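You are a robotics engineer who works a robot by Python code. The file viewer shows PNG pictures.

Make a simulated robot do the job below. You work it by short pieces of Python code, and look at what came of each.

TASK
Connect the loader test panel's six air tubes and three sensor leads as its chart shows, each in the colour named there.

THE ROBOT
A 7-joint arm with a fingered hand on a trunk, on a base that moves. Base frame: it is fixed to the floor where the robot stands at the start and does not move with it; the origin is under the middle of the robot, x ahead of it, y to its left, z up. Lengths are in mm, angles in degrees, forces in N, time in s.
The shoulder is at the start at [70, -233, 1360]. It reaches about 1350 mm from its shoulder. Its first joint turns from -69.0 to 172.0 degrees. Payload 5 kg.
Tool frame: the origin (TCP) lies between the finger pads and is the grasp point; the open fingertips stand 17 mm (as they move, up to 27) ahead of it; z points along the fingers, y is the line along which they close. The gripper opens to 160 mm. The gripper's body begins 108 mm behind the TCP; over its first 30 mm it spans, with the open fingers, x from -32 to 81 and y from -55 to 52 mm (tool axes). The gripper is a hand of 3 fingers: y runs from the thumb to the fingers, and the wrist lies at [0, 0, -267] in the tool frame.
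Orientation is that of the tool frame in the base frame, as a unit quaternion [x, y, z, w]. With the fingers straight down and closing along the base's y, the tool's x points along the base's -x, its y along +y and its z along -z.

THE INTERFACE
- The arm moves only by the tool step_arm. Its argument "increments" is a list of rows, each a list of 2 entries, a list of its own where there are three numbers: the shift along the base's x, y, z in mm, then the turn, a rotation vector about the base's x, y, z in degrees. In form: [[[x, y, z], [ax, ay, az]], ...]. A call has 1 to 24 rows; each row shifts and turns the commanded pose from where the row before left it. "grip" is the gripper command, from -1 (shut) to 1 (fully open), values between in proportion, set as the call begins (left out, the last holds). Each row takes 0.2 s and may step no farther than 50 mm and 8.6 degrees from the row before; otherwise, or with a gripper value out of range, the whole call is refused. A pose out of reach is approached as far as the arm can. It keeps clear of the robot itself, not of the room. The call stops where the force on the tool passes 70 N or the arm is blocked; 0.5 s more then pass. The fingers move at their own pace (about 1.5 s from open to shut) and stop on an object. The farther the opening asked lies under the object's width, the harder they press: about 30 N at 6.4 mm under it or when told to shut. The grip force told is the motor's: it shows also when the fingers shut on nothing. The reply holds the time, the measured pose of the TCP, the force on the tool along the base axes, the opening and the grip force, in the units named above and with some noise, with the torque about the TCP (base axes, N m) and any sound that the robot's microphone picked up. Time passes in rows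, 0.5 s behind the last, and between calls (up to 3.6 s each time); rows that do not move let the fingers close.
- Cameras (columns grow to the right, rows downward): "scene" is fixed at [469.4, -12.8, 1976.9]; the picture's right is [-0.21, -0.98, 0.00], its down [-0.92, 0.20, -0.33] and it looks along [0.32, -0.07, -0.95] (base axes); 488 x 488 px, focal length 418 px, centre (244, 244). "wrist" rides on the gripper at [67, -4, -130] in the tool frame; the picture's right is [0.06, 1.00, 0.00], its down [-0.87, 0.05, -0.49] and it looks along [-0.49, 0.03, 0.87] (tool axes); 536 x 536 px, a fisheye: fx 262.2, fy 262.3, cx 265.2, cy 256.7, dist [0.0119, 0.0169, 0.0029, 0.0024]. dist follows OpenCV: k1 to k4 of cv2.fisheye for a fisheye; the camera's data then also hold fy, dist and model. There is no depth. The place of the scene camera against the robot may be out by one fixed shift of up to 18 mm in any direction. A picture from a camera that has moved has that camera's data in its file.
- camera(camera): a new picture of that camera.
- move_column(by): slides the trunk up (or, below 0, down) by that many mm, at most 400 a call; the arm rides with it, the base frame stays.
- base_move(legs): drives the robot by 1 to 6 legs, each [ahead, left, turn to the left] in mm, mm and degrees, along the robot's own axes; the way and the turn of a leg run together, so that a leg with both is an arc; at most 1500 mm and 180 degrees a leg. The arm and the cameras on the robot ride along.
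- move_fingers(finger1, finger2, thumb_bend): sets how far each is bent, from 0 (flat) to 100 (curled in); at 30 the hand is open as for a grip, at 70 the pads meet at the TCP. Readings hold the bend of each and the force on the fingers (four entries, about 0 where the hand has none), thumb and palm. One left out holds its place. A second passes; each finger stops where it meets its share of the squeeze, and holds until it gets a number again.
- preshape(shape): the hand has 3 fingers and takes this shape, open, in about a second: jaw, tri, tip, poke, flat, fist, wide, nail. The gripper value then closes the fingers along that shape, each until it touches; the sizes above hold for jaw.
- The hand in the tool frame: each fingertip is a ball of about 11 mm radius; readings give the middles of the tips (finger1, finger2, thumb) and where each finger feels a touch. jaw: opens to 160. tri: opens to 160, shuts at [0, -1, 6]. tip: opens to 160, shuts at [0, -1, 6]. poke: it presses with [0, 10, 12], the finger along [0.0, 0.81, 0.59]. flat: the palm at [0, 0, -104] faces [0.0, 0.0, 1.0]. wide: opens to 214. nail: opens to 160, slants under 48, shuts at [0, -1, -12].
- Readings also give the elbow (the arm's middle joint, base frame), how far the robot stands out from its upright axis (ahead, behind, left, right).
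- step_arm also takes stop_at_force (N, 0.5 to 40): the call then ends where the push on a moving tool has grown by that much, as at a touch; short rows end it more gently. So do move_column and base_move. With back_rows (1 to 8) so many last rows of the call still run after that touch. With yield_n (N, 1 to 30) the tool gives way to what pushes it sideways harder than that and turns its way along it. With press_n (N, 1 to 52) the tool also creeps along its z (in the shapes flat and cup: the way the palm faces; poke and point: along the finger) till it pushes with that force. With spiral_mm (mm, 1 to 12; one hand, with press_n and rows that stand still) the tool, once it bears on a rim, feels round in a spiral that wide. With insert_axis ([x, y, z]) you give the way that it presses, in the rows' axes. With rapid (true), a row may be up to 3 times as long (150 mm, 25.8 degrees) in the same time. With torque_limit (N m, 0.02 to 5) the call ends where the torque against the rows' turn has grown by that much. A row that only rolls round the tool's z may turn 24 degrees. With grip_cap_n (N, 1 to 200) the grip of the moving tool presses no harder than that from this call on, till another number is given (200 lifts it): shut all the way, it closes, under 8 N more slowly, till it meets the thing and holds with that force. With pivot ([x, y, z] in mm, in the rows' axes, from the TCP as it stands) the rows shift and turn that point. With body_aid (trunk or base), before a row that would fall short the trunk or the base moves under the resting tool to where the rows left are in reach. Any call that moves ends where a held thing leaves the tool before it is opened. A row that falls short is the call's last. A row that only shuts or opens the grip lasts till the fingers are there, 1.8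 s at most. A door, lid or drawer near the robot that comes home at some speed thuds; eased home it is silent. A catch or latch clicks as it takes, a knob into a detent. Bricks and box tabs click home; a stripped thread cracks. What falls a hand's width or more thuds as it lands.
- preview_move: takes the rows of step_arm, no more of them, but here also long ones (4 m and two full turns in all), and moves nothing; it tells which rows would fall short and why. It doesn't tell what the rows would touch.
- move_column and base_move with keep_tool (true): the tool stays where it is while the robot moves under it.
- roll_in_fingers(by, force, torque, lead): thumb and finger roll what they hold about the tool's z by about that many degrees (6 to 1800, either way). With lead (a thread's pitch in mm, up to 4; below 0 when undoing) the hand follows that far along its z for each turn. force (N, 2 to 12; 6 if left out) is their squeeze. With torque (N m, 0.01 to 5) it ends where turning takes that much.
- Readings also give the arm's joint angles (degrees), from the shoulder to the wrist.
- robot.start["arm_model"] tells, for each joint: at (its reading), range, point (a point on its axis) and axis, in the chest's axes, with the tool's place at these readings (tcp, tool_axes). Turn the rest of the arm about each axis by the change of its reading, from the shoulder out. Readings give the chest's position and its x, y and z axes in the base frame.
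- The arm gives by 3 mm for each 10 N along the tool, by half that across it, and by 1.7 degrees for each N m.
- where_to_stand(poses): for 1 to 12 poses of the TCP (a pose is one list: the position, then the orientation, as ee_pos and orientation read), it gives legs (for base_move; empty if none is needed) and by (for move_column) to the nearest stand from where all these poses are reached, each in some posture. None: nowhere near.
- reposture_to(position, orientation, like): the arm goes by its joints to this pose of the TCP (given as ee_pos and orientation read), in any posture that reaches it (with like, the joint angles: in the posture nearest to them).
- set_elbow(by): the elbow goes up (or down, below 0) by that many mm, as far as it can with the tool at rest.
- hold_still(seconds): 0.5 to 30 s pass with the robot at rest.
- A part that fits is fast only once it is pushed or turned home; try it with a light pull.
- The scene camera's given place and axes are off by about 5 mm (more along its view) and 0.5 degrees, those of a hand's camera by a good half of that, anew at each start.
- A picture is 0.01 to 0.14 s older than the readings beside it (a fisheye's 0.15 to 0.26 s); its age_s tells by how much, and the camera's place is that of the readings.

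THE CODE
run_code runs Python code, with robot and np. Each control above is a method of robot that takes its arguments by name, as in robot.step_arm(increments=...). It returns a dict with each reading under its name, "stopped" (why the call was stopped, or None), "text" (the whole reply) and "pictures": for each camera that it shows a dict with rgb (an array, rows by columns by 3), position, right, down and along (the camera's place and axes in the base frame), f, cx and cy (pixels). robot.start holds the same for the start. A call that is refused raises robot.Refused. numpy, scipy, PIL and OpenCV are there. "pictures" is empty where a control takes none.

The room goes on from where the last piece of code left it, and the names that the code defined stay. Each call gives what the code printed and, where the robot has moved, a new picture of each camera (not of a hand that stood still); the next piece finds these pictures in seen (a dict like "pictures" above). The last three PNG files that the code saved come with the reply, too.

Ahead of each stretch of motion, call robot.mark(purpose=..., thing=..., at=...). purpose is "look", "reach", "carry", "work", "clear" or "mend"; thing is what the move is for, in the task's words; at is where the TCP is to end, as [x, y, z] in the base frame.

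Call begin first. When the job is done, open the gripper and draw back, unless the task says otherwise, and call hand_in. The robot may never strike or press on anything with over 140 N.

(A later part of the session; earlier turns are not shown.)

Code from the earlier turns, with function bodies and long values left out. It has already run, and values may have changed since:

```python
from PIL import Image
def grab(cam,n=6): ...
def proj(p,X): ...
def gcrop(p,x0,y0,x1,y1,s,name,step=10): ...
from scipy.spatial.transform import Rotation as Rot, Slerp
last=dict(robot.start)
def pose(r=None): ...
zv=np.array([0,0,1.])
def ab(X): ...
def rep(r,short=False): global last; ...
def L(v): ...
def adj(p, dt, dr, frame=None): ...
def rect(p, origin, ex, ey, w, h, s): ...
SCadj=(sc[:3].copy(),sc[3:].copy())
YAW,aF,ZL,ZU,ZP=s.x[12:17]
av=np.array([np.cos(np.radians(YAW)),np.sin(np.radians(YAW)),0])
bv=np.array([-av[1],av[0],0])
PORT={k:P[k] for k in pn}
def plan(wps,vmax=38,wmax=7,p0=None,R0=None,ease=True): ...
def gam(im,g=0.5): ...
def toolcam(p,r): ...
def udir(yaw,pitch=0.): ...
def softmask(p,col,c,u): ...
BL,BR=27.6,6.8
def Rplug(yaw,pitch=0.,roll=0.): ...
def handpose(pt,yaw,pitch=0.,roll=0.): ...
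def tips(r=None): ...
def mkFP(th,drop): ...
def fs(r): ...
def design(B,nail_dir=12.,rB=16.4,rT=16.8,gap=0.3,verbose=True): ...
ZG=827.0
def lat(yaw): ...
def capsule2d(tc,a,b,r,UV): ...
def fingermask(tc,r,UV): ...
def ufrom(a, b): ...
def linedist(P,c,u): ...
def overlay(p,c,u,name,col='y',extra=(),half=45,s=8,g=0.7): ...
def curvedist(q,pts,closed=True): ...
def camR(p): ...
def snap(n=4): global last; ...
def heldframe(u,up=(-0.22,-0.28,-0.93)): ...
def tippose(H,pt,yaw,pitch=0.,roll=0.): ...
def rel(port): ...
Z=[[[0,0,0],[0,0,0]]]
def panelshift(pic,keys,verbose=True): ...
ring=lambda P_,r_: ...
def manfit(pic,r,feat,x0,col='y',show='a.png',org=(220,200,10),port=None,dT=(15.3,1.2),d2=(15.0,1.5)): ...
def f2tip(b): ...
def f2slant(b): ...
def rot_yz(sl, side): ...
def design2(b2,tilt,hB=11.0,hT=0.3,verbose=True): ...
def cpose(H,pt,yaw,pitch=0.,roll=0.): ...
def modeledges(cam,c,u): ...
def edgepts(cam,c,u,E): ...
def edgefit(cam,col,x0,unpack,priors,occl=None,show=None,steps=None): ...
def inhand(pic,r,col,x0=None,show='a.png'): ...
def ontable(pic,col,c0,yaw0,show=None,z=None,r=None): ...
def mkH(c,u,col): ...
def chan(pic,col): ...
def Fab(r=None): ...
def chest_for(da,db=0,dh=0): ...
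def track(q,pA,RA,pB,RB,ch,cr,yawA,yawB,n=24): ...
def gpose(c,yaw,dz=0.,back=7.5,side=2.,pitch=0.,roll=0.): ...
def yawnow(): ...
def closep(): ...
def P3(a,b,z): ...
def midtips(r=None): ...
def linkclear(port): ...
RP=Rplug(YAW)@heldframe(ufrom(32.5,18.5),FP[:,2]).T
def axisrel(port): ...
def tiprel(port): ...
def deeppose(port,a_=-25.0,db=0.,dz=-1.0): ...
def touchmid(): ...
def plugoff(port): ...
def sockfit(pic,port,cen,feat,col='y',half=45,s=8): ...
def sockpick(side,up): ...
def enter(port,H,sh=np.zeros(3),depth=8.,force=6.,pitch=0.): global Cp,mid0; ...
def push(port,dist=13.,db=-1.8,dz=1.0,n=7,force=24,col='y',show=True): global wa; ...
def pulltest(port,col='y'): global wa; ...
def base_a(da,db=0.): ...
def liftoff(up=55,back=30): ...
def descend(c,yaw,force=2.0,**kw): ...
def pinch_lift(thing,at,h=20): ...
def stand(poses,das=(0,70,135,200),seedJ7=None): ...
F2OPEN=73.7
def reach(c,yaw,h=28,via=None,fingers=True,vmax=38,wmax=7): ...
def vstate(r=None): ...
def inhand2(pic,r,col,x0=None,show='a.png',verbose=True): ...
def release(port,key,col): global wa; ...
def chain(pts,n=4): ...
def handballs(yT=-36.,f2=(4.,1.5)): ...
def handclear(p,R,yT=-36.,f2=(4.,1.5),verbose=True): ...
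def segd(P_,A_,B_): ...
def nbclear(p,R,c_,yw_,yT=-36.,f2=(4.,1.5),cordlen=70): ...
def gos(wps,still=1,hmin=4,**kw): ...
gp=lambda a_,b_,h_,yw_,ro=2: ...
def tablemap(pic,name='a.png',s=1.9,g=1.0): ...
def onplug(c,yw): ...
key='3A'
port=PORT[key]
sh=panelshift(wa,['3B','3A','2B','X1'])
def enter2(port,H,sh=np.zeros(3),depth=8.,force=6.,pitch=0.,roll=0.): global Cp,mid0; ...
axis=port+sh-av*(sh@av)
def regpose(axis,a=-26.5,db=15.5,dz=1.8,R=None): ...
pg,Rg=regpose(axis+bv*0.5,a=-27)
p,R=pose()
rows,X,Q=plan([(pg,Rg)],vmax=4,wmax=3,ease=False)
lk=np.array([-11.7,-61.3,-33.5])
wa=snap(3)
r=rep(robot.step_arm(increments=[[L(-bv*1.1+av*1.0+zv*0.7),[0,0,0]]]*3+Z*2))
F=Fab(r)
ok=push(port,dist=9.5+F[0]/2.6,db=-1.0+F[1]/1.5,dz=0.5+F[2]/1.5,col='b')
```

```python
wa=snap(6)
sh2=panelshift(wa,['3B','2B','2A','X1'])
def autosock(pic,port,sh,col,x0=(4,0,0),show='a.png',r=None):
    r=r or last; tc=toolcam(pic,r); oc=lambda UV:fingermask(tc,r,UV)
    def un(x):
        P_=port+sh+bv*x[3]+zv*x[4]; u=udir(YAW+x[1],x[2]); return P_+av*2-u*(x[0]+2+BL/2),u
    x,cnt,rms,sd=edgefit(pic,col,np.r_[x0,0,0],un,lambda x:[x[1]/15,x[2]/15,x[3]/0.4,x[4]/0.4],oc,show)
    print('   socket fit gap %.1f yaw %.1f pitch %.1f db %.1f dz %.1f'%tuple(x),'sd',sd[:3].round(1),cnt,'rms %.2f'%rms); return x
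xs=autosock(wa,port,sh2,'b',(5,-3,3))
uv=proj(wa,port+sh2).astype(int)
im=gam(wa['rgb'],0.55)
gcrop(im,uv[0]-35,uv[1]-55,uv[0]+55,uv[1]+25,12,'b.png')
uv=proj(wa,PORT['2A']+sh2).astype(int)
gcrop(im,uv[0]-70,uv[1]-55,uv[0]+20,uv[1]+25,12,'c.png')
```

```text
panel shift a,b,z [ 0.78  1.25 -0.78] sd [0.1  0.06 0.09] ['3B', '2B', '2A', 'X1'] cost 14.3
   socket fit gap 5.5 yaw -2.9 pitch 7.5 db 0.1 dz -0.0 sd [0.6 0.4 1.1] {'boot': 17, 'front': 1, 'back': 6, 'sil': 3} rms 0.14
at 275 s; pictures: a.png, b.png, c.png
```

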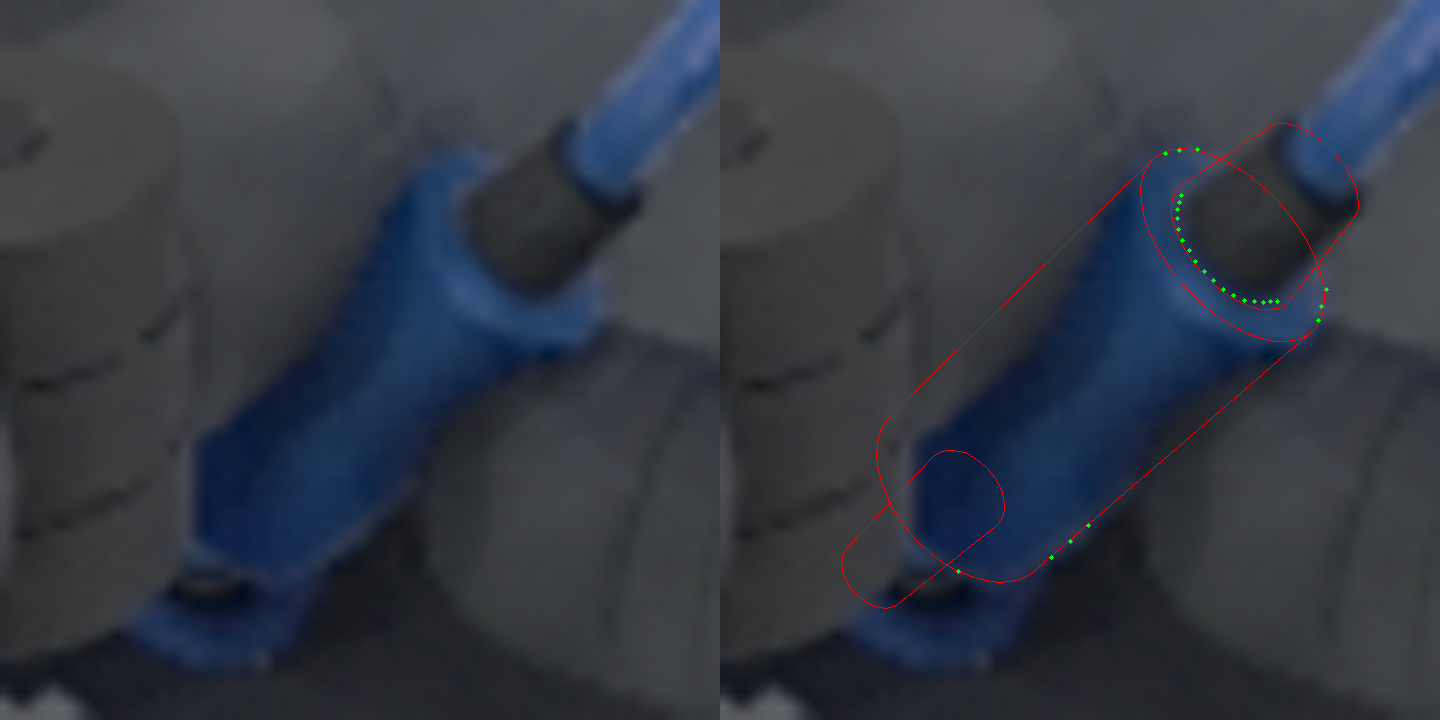

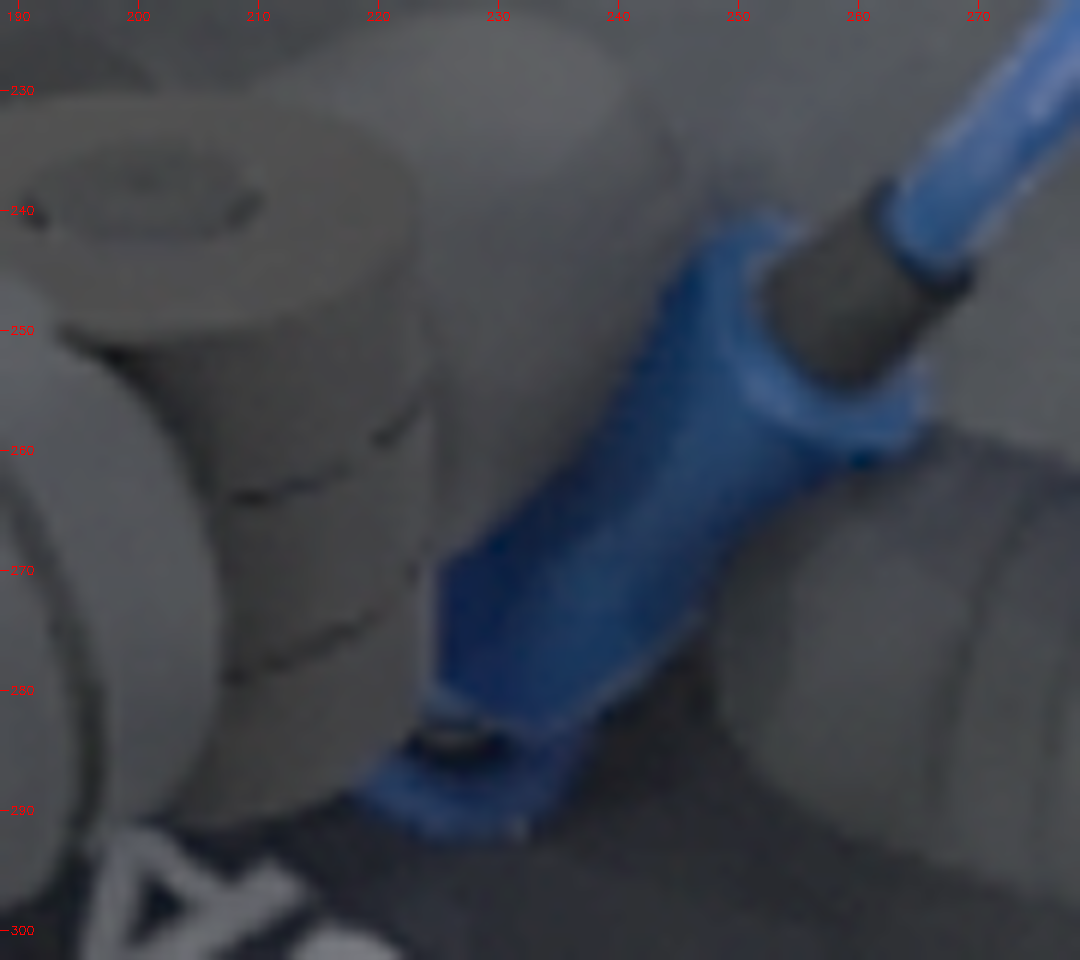

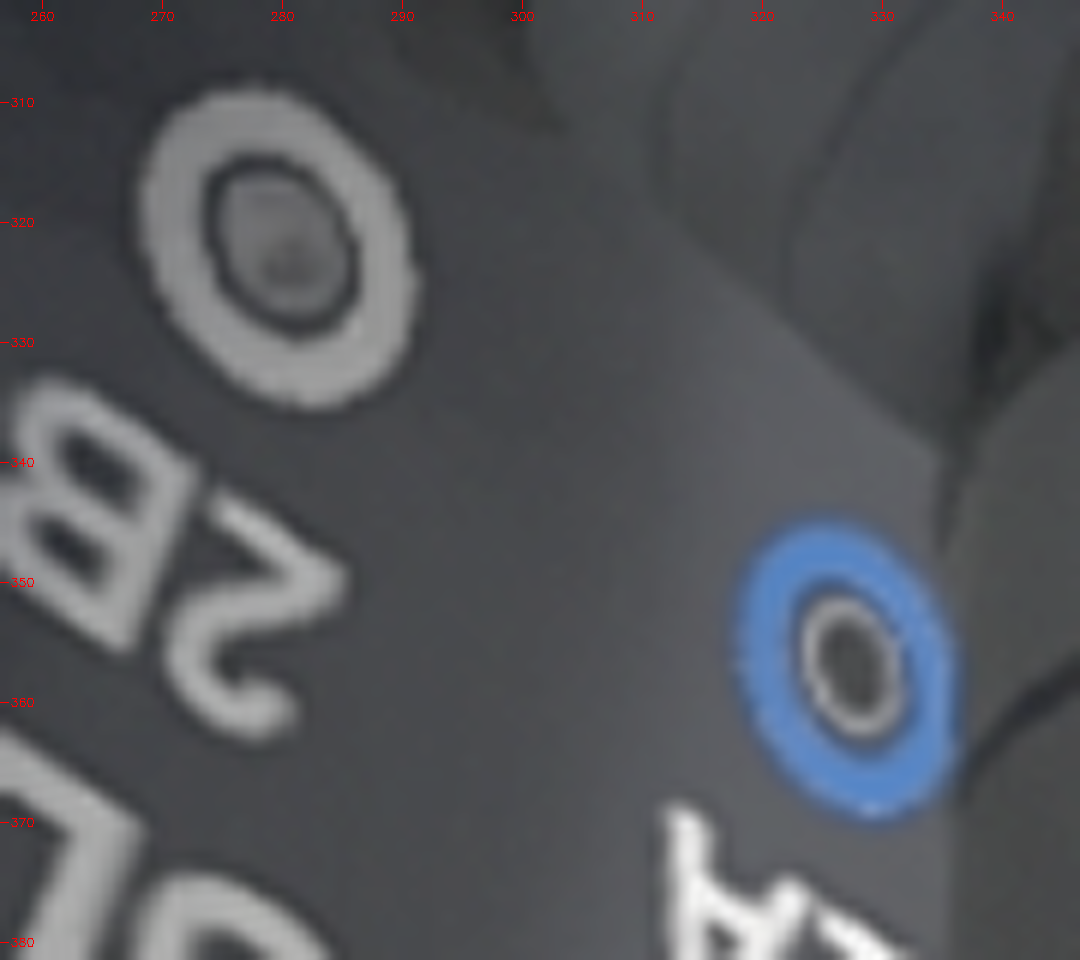

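```python
r=rep(robot.step_arm(increments=[[L(zv*1.1-bv*0.5),[0,0,0]]]*3+Z*2)); fs(r); F=Fab(r); vstate()
wa=snap(4); tiprel(port); xs=autosock(wa,port,sh2,'b',(4,-2,3))
```

```text
ee_pos [934.2, -107.4, 871.6] | contact_force [-14.1, 1.9, -1.6] | moment [0.04, 0.07, -0.11] | opening 29.7 | grip_force 23.5 | joint angles [45.0, 7.7, -28.4, 52.4, -35.0, -77.8, -61.4] | elbow [387.8, -225.0, 1167.3]  
     ['mean force: [-14.82, 2.38, -2.3]', 'touch: [-, [-9.9, -1.9, 2.8], [-4.7, -14.4, 4.6]]', "joints allow a turn about the tool's z of: [270.0, -200.0]"]
   tips [[14.9, 19.6, -9.2], [-15.3, 3.0, -3.9], [0.4, -20.3, 5.9]] [70.0, 75.0, 67.0] ff [0.0, 25.4, 0.1, 0.0, 22.7, 0.0] dist 29.8
   F mean a,b,z [-15.    0.2  -2.3] now [-14.2  -0.2  -1.6]
   dist 29.8  f2 touch offset [ 5.4 -4.9  6.7] 9.9  thumb offset [-5.1  5.9 -1.3]
    f2 [-24.3  15.3   2.3] th [-22.  -14.1  -1.7] touch-f2 [-24.1   7.1  -3.2] touch-th [-21.4  -6.2  -1.6]
   socket fit gap 3.4 yaw 1.8 pitch 5.2 db 1.5 dz -0.0 sd [0.7 0.5 1.3] {'boot': 17, 'front': 5, 'back': 6, 'sil': 1} rms 0.24
at 277 s; pictures: scene, wrist, a.png
```

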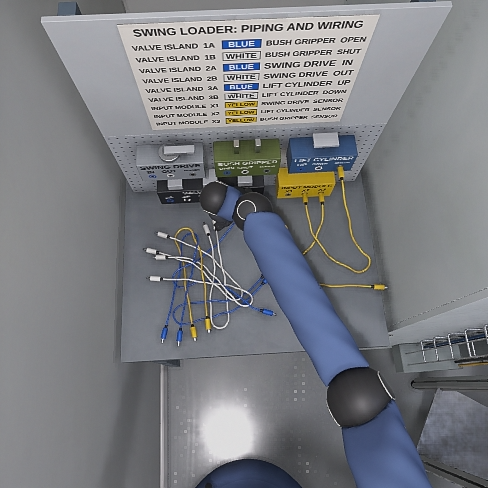

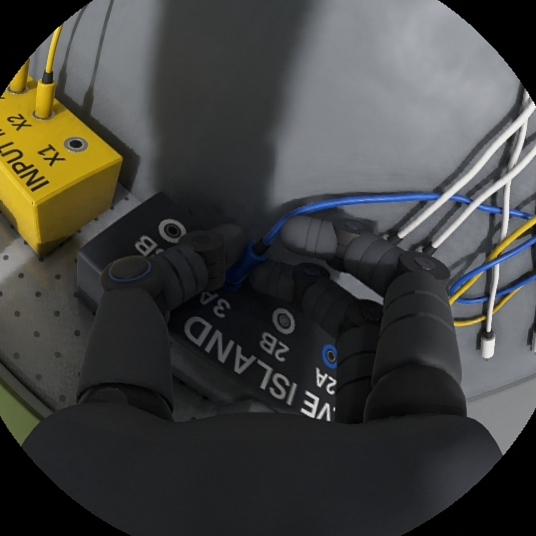

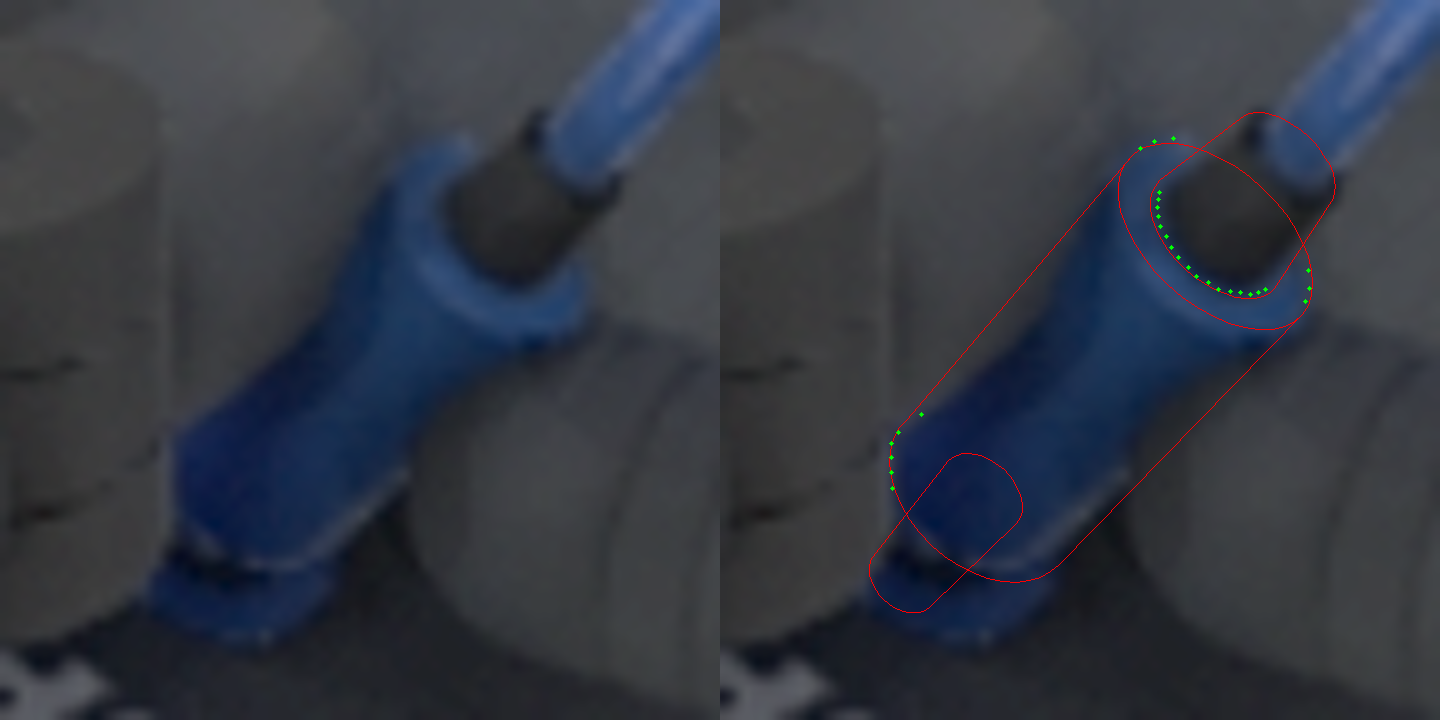

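```python
r=rep(robot.step_arm(increments=[[L(av*1.15+zv*0.1-bv*0.1),[0,0,0]]]*4+Z*2,stop_at_force=12)); fs(r); F=Fab(r); vstate()
wa=snap(4); tiprel(port); xs=autosock(wa,port,sh2,'b',(2,0,2)); print(linkclear(port))
```

```text
ee_pos [938.3, -109.3, 871.0] | contact_force [-17.9, 2.8, -1.4] | moment [0.04, 0.09, -0.08] | opening 29.2 | grip_force 24.1 | joint angles [45.5, 7.6, -28.6, 51.4, -34.9, -77.2, -61.7] | elbow [392.4, -225.5, 1174.6]  
     ['mean force: [-16.93, 3.27, -1.96]', 'touch: [-, [-9.8, -1.1, 0.3], [-5.3, -12.6, 3.9]]', "joints allow a turn about the tool's z of: [280.0, -200.0]", 'heard: snap']
   tips [[14.9, 19.6, -9.2], [-14.4, 3.7, -2.6], [0.4, -20.3, 5.9]] [71.0, 75.0, 67.0] ff [0.0, 25.1, 0.1, 0.1, 22.7, 0.0] dist 29.4
   F mean a,b,z [-17.2   0.8  -2. ] now [-18.1   0.1  -1.4]
   dist 29.4  f2 touch offset [ 4.6 -4.8  2.9] 7.3  thumb offset [-5.7  7.7 -2. ]
    f2 [-19.3  15.1   0.6] th [-16.3 -14.1  -1.9] touch-f2 [-19.7   8.1  -1.3] touch-th [-16.3  -4.3  -1.6]
   socket fit gap -1.8 yaw 2.9 pitch 5.6 db 1.9 dz 0.1 sd [0.7 0.5 1.4] {'boot': 17, 'front': 6, 'back': 4, 'sil': 2} rms 0.31
3.6507937927894587
at 278 s; pictures: scene, wrist, a.png
```

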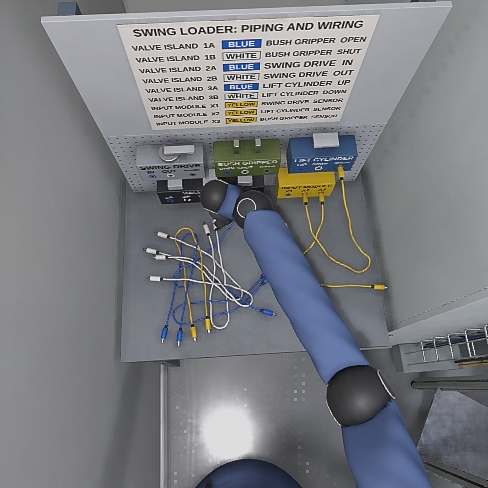

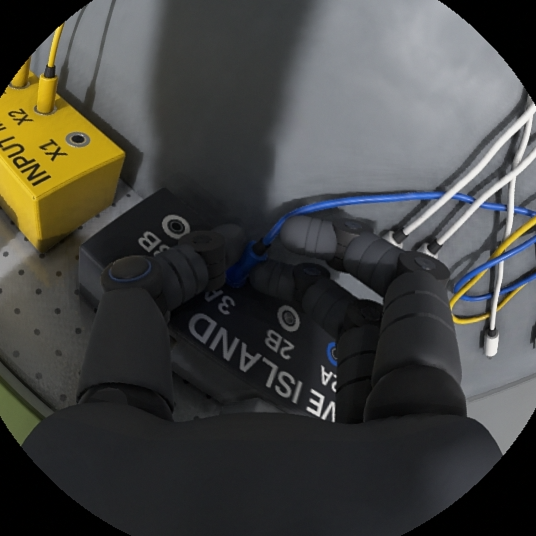

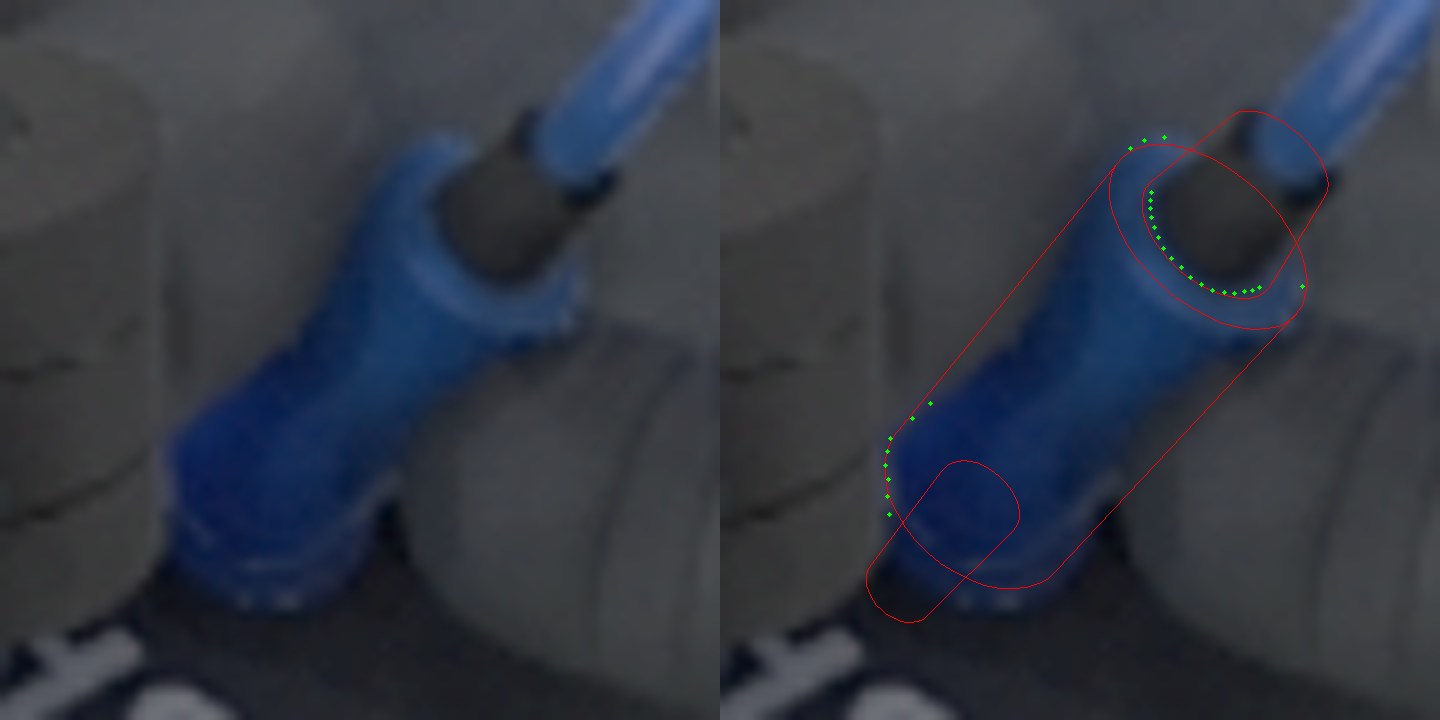

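```python
f=pulltest(port,'b'); print('pull',f,'link',linkclear(port))
if f>2.5:
    release(port,key,'b')
    sc=adj(grab('scene',4),*SCadj); tablemap(sc,'c.png')
```

```text
ee_pos [937.5, -108.1, 873.9] | contact_force [6.4, -1.8, -3.9] | moment [0.01, 0.15, -0.05] | opening 29.7 | grip_force 23.2 | joint angles [44.9, 7.7, -28.2, 52.9, -35.2, -78.0, -61.1] | elbow [387.1, -230.1, 1167.7]  
     ['mean force: [5.85, -2.6, -3.98]', 'touch: [-, [-9.9, -2.9, 2.3], [-5.2, -14.6, 4.4]]', "joints allow a turn about the tool's z of: [260.0, -200.0]"]
   F mean a,b,z [ 6.2 -1.7 -4. ] now [ 6.6 -0.8 -3.9]
    f2 [-21.1  15.1   4.4] th [-17.8 -13.8  -0.7] touch-f2 [-20.8   7.4  -0.2] touch-th [-17.9  -5.    0.9]
pull 6.1680910931564545 link 6.2601510569922425
ee_pos [936.0, -107.3, 874.5] | contact_force [-1.1, 0.6, 0.5] | moment [0.02, -0.02, 0.0] | opening 37.1 | grip_force 0.0 | joint angles [44.8, 7.8, -28.4, 53.3, -35.2, -78.0, -61.1] | elbow [383.5, -227.6, 1164.5]  
     ['mean force: [1.31, -0.57, -1.14]']
   tips [[15.5, 17.3, -9.4], [-14.9, 11.9, 6.0], [-0.3, -31.4, 4.9]] [71.0, 70.0, 61.0] ff [0.0, 0.0, 0.0, 0.0, 0.0, 0.0] dist 45.7
   F mean a,b,z [ 1.4 -0.4 -1.1] now [-1.2  0.4  0.5]
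at 280 s; pictures: scene, wrist, a.png, b.png, c.png
```

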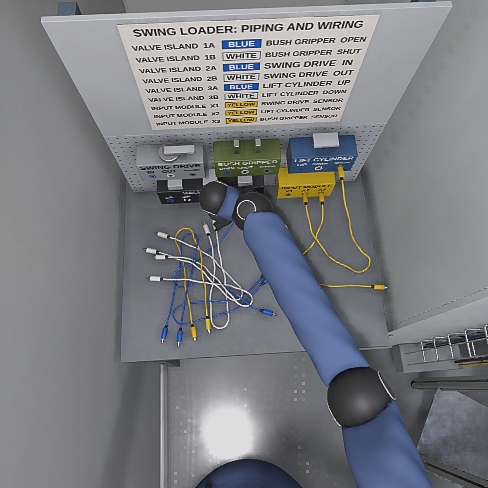

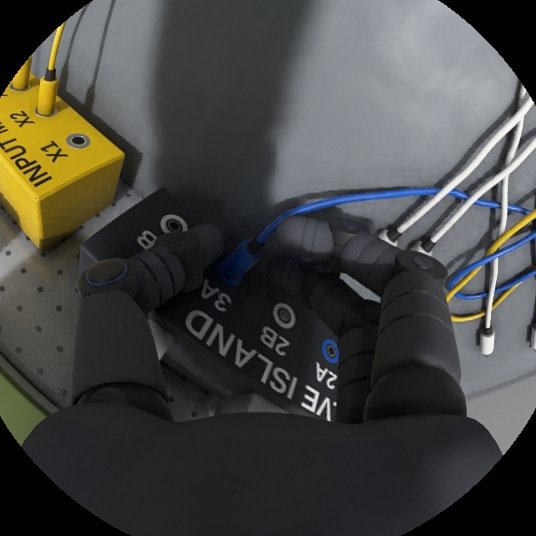

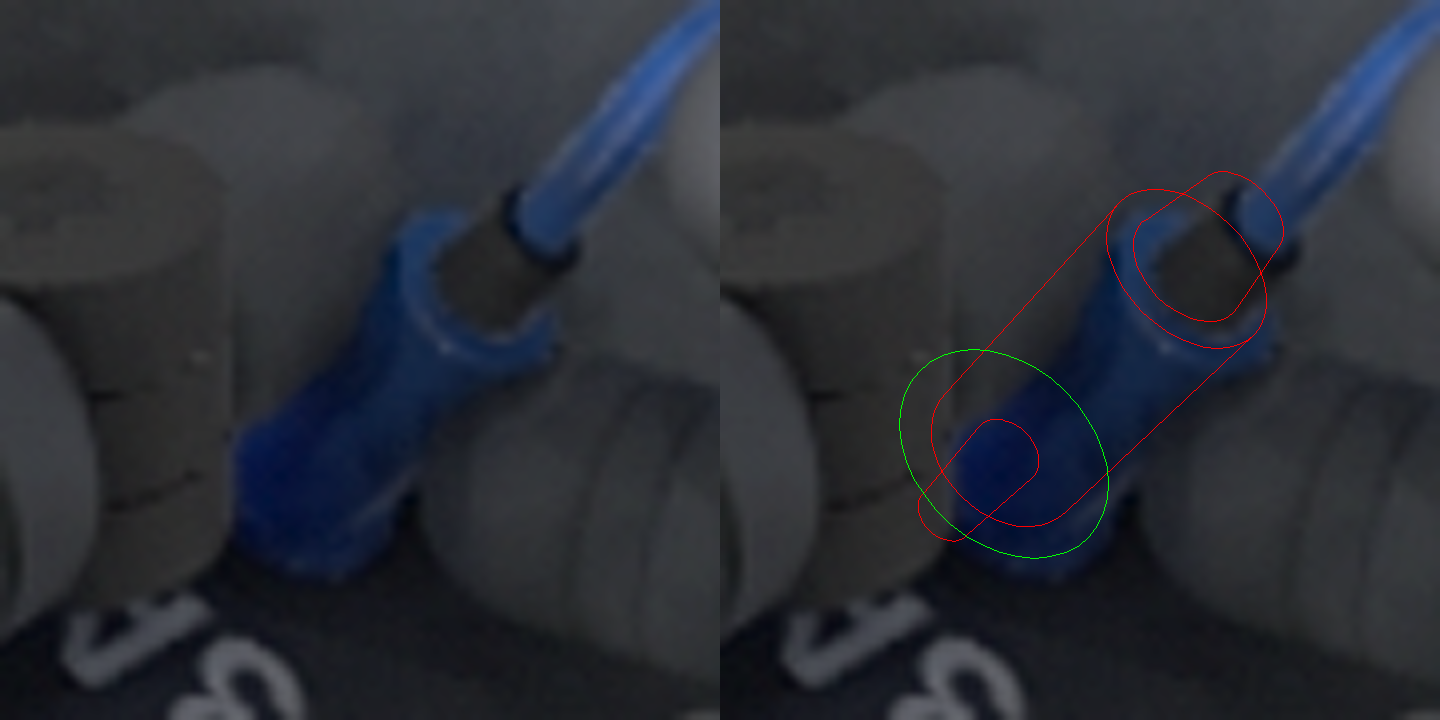

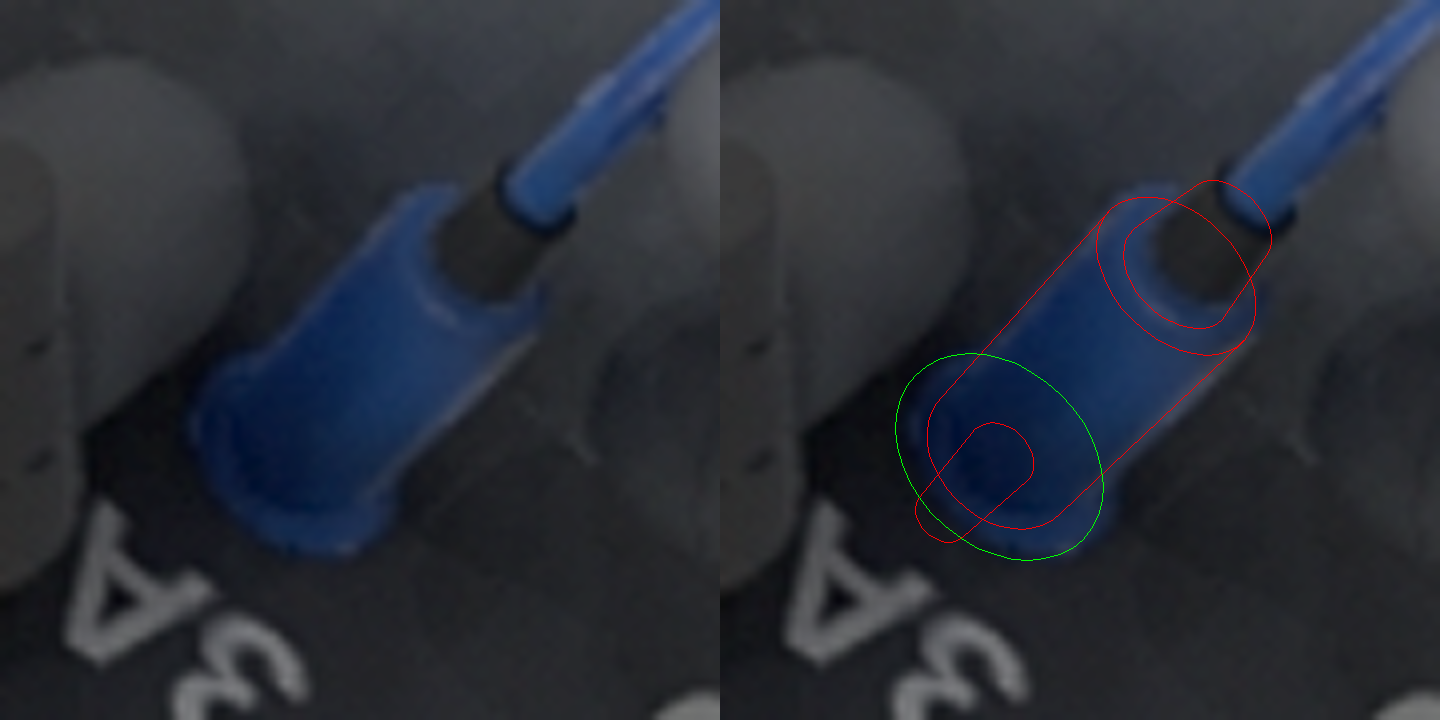

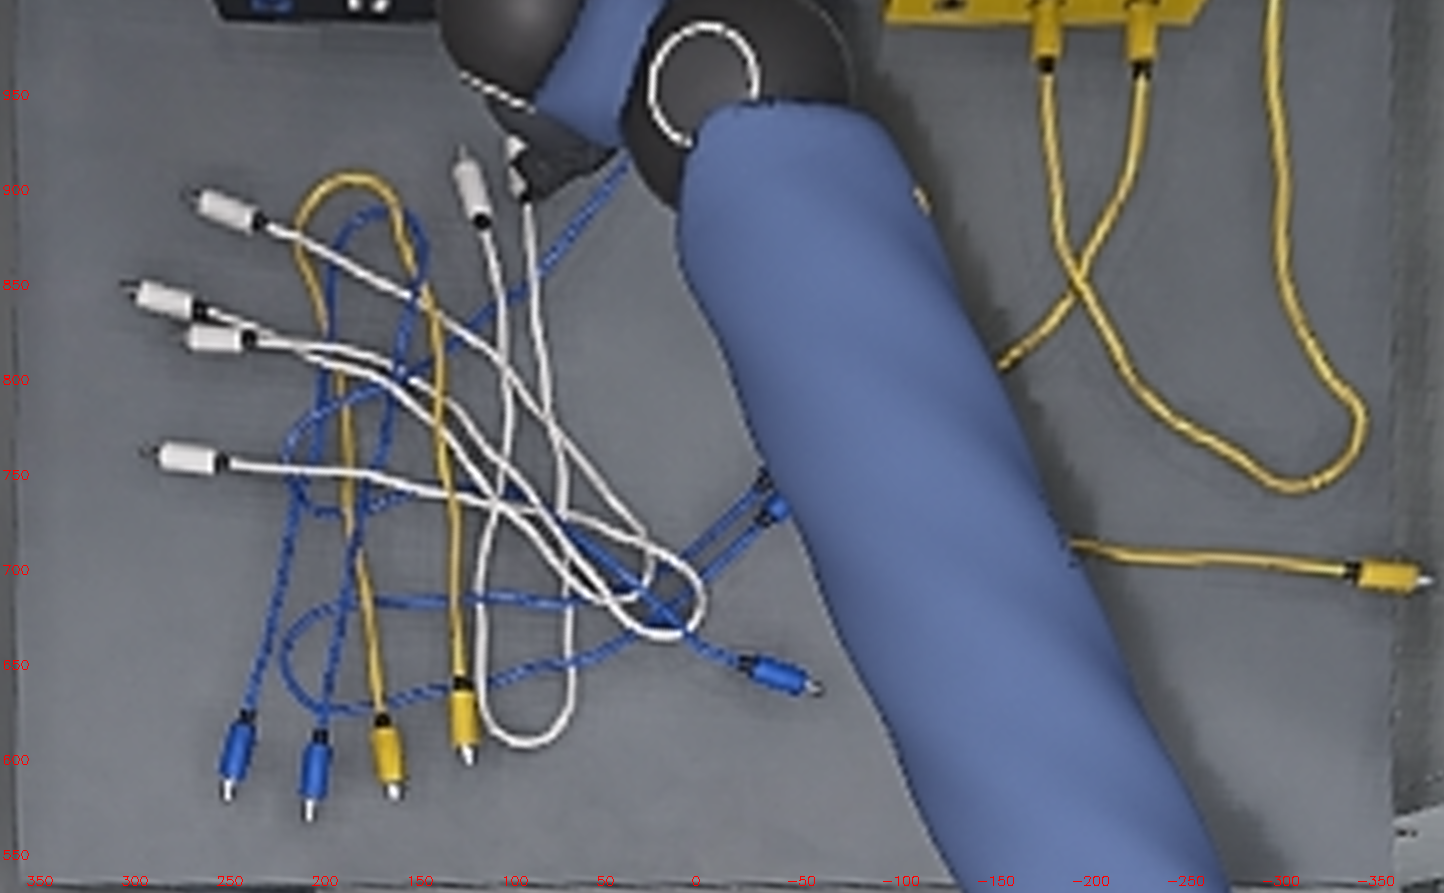

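```python
cw1,yww1=ontable(sc,'w',P3(908,95,827),YAW+10,None); print(ab(cw1),yww1-YAW)
cw2,yww2=ontable(sc,'w',P3(900,120,827),YAW+18,'a.png'); print(ab(cw2),yww2-YAW)
wa=snap(4)
im=rect(wa,P3(960,260,826),-bv,-av,280,240,4.5); Image.fromarray(gam(im,0.8)).save('b.png')
for pit in [-6,-10,-14,-18]:
    pg,Rg=gpose(cw2,yww2+2,0,side=0.5,pitch=pit,roll=0)
    print(pit,handclear(pg,Rg,-36.,(4.,1.5),False),nbclear(pg,Rg,cw1,yww1),nbclear(pg,Rg,cw2,yww2))
stand({'w2':gpose(cw2,yww2+2,0,side=0.5,pitch=-12),'3B':regpose(PORT['3B'])},das=(0,70))
print(last['robot x, y, heading'])
```

```text
ontable [915.57 -32.63  -8.91] {'boot': 9, 'front': 17, 'back': 5, 'sil': 23} rms 0.93
(np.float64(910.4537407730428), np.float64(102.01472945985947)) -0.47368808570696785
ontable [905.84 -12.     7.48] {'boot': 17, 'front': 17, 'back': 6, 'sil': 26} rms 0.40
(np.float64(897.8052098773302), np.float64(120.99332687830992)) 15.91479064305718
-6 45.7 {'f1': (34.9, 9.2, 4.0), 'f2': (20.1, 20.7, -0.9), 'th': (-8.1, -0.8, 5.2)} {'f1': (19.1, 3.2, 4.0), 'f2': (0.3, 5.8, -0.9), 'th': (7.5, 15.6, 5.2)}
-10 41.2 {'f1': (34.9, 10.5, 6.9), 'f2': (20.1, 20.8, -0.8), 'th': (-8.5, -0.8, 4.9)} {'f1': (19.2, 4.7, 6.9), 'f2': (0.3, 5.9, -0.8), 'th': (7.3, 15.7, 4.9)}
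-14 36.9 {'f1': (34.8, 12.0, 9.2), 'f2': (20.0, 20.8, -1.2), 'th': (-9.0, -0.8, 4.0)} {'f1': (19.2, 6.3, 9.2), 'f2': (0.3, 5.9, -1.2), 'th': (7.1, 15.9, 4.0)}
-18 32.6 {'f1': (34.7, 13.6, 11.5), 'f2': (20.0, 20.9, -1.8), 'th': (-9.6, -0.8, 2.9)} {'f1': (19.2, 8.0, 11.5), 'f2': (0.3, 6.0, -1.8), 'th': (6.9, 16.0, 2.9)}
0 [('w2', [51, 2, -36, 39, -57, -72, -50], 25, 83), ('3B', [38, 6, -21, 59, 0, -81, -100], 29, 56)]
70 [('w2', [39, 1, -23, 57, -59, -87, -53], 24, 83), ('3B', [30, 7, -23, 72, 14, -86, -111], 29, 56)]
[-105.1, 57.4, 0.2]
at 280 s; pictures: a.png, b.png
```

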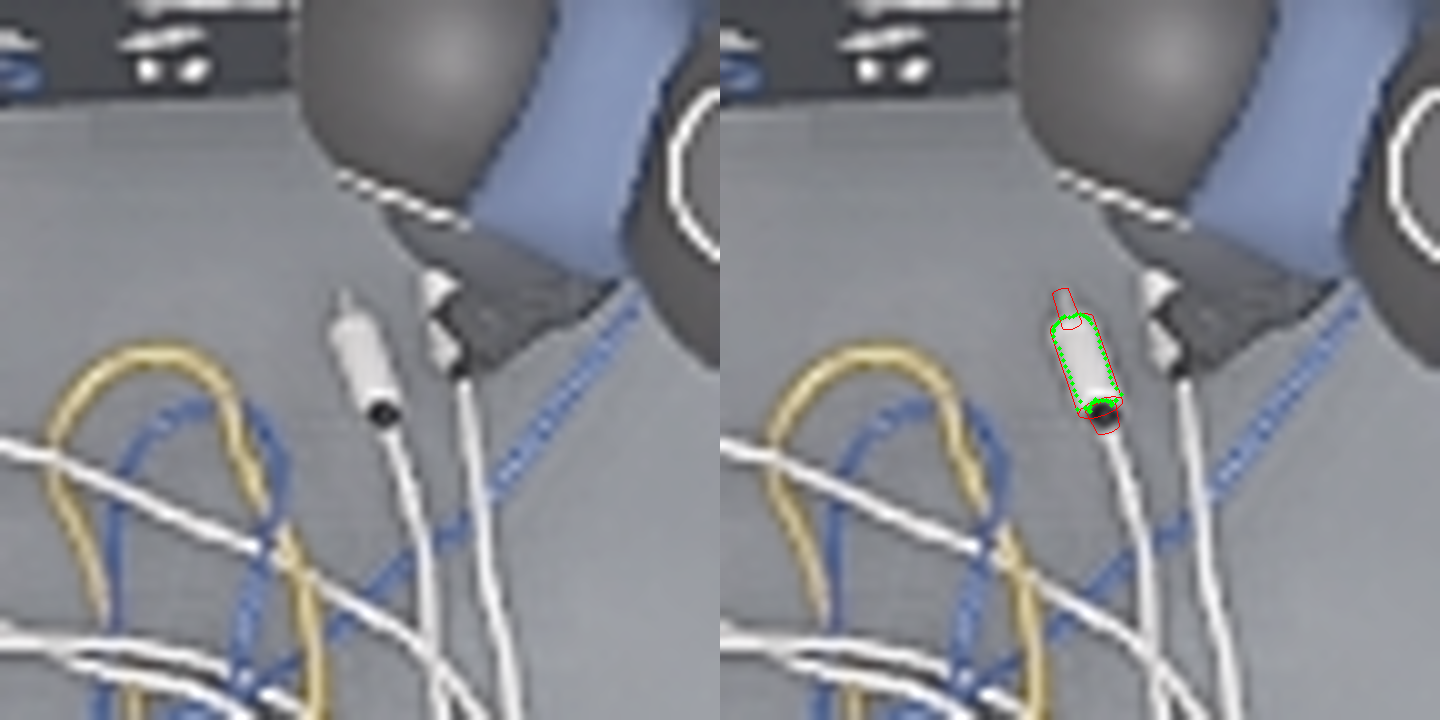

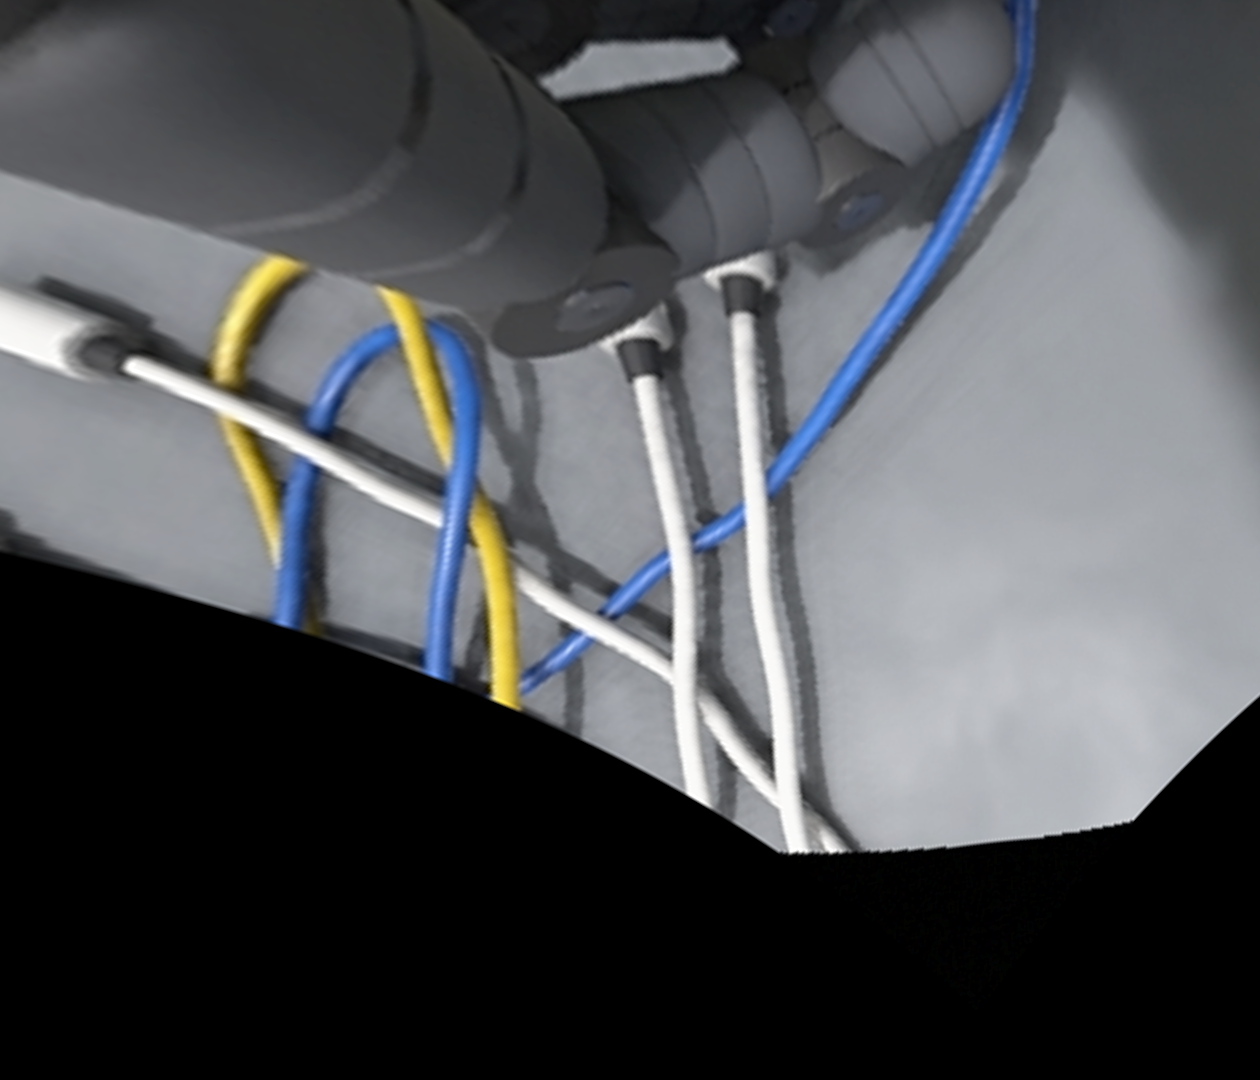

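```python
pg,Rg=gpose(cw2+lat(yww2)*8,yww2+2,34,side=0.5,pitch=-12,roll=0)
p,R=pose()
w0=(p-av*10+zv*14,R); w1_=(p-av*28+zv*34+bv*10,R)
robot.mark(purpose='reach',thing='white air tube end for 3B',at=L(gpose(cw2,yww2+2,0,side=0.5,pitch=-12)[0]))
r=gos([w0,w1_,(pg,Rg)],still=0,vmax=25,wmax=6)
r=rep(robot.move_fingers(thumb_bend=58.5,finger2=F2OPEN)); fs(r)
wa=snap(4); sc=adj(grab('scene',4),*SCadj); tablemap(sc,'c.png')
def ontable3(pic,col,c0,yaw0,show=None,r=None,p0=-5):
    """plug with its nose edge or its side on the table, free pitch"""
    def un(x):
        u=udir(x[2],x[3]); return np.r_[x[:2],ZG+0.3+abs(np.sin(np.radians(x[3])))*BL/2],u
    oc=None
    if r is not None:
        tc=toolcam(pic,r); oc=lambda UV:fingermask(tc,r,UV)
    x,cnt,rms,sd=edgefit(pic,col,np.r_[c0[:2],yaw0,p0],un,lambda x:[(x[2]-yaw0)/30,(x[3]+2)/10],oc,show)
    print('ontable3',x,'sd',sd.round(1),cnt,'rms %.2f'%rms); return un(x)[0],x[2],x[3]
cw2w,yww2w,pw2=ontable3(wa,'w',cw2,yww2,'a.png',r=last); print(ab(cw2w),yww2w-YAW)
cw1w,yww1w,pw1=ontable3(wa,'w',P3(908,95,827),YAW+10,'b.png',r=last); print(ab(cw1w),yww1w-YAW)
```

```text
sim end q [ 45.  -0. -23.  49. -44. -85. -68.] min margin 23 min clear 50 rows 8
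   hand clear start -1 min 6 end 43
ee_pos [884.3, -0.9, 867.2] | contact_force [-0.1, -0.5, -0.1] | moment [0.01, 0.03, 0.02] | opening 36.2 | grip_force 0.1 | joint angles [45.0, -0.2, -23.6, 49.7, -44.9, -86.1, -67.3] | elbow [389.5, -152.6, 1168.6]  
     ["joints allow a turn about the tool's z of: [260.0, -190.0]"]
ee_pos [884.3, -0.7, 867.1] | contact_force [0.3, 0.4, 0.2] | moment [0.01, 0.02, 0.02] | opening 41.9 | grip_force 0.0 | joint angles [45.0, -0.2, -23.5, 49.8, -45.0, -86.0, -67.3] | elbow [388.6, -154.1, 1167.0]  
     ['mean force: [0.05, 0.28, -0.01]']
   tips [[15.0, 16.2, -9.6], [-15.3, 3.9, 1.8], [0.1, -35.8, 4.8]] [72.0, 73.0, 58.0] ff [0.0, 0.0, 0.0, 0.1, 0.0, 0.0] dist 42.7
ontable3 [903.5  -11.67   7.78  -3.05] sd [0.2 0.1 0.4 0.8] {'boot': 17, 'front': 17, 'back': 5, 'sil': 26} rms 0.31
(np.float64(895.442232165905), np.float64(120.97778665350972)) 16.217824152098558
ontable3 [913.53 -38.91  -1.97  -4.99] sd [0.4 0.1 0.5 1.3] {'boot': 17, 'front': 4, 'back': 3, 'sil': 23} rms 0.20
(np.float64(909.354756607387), np.float64(95.50739804204801)) 6.464551365671282
at 283 s; pictures: scene, wrist, c.png, a.png, b.png
```

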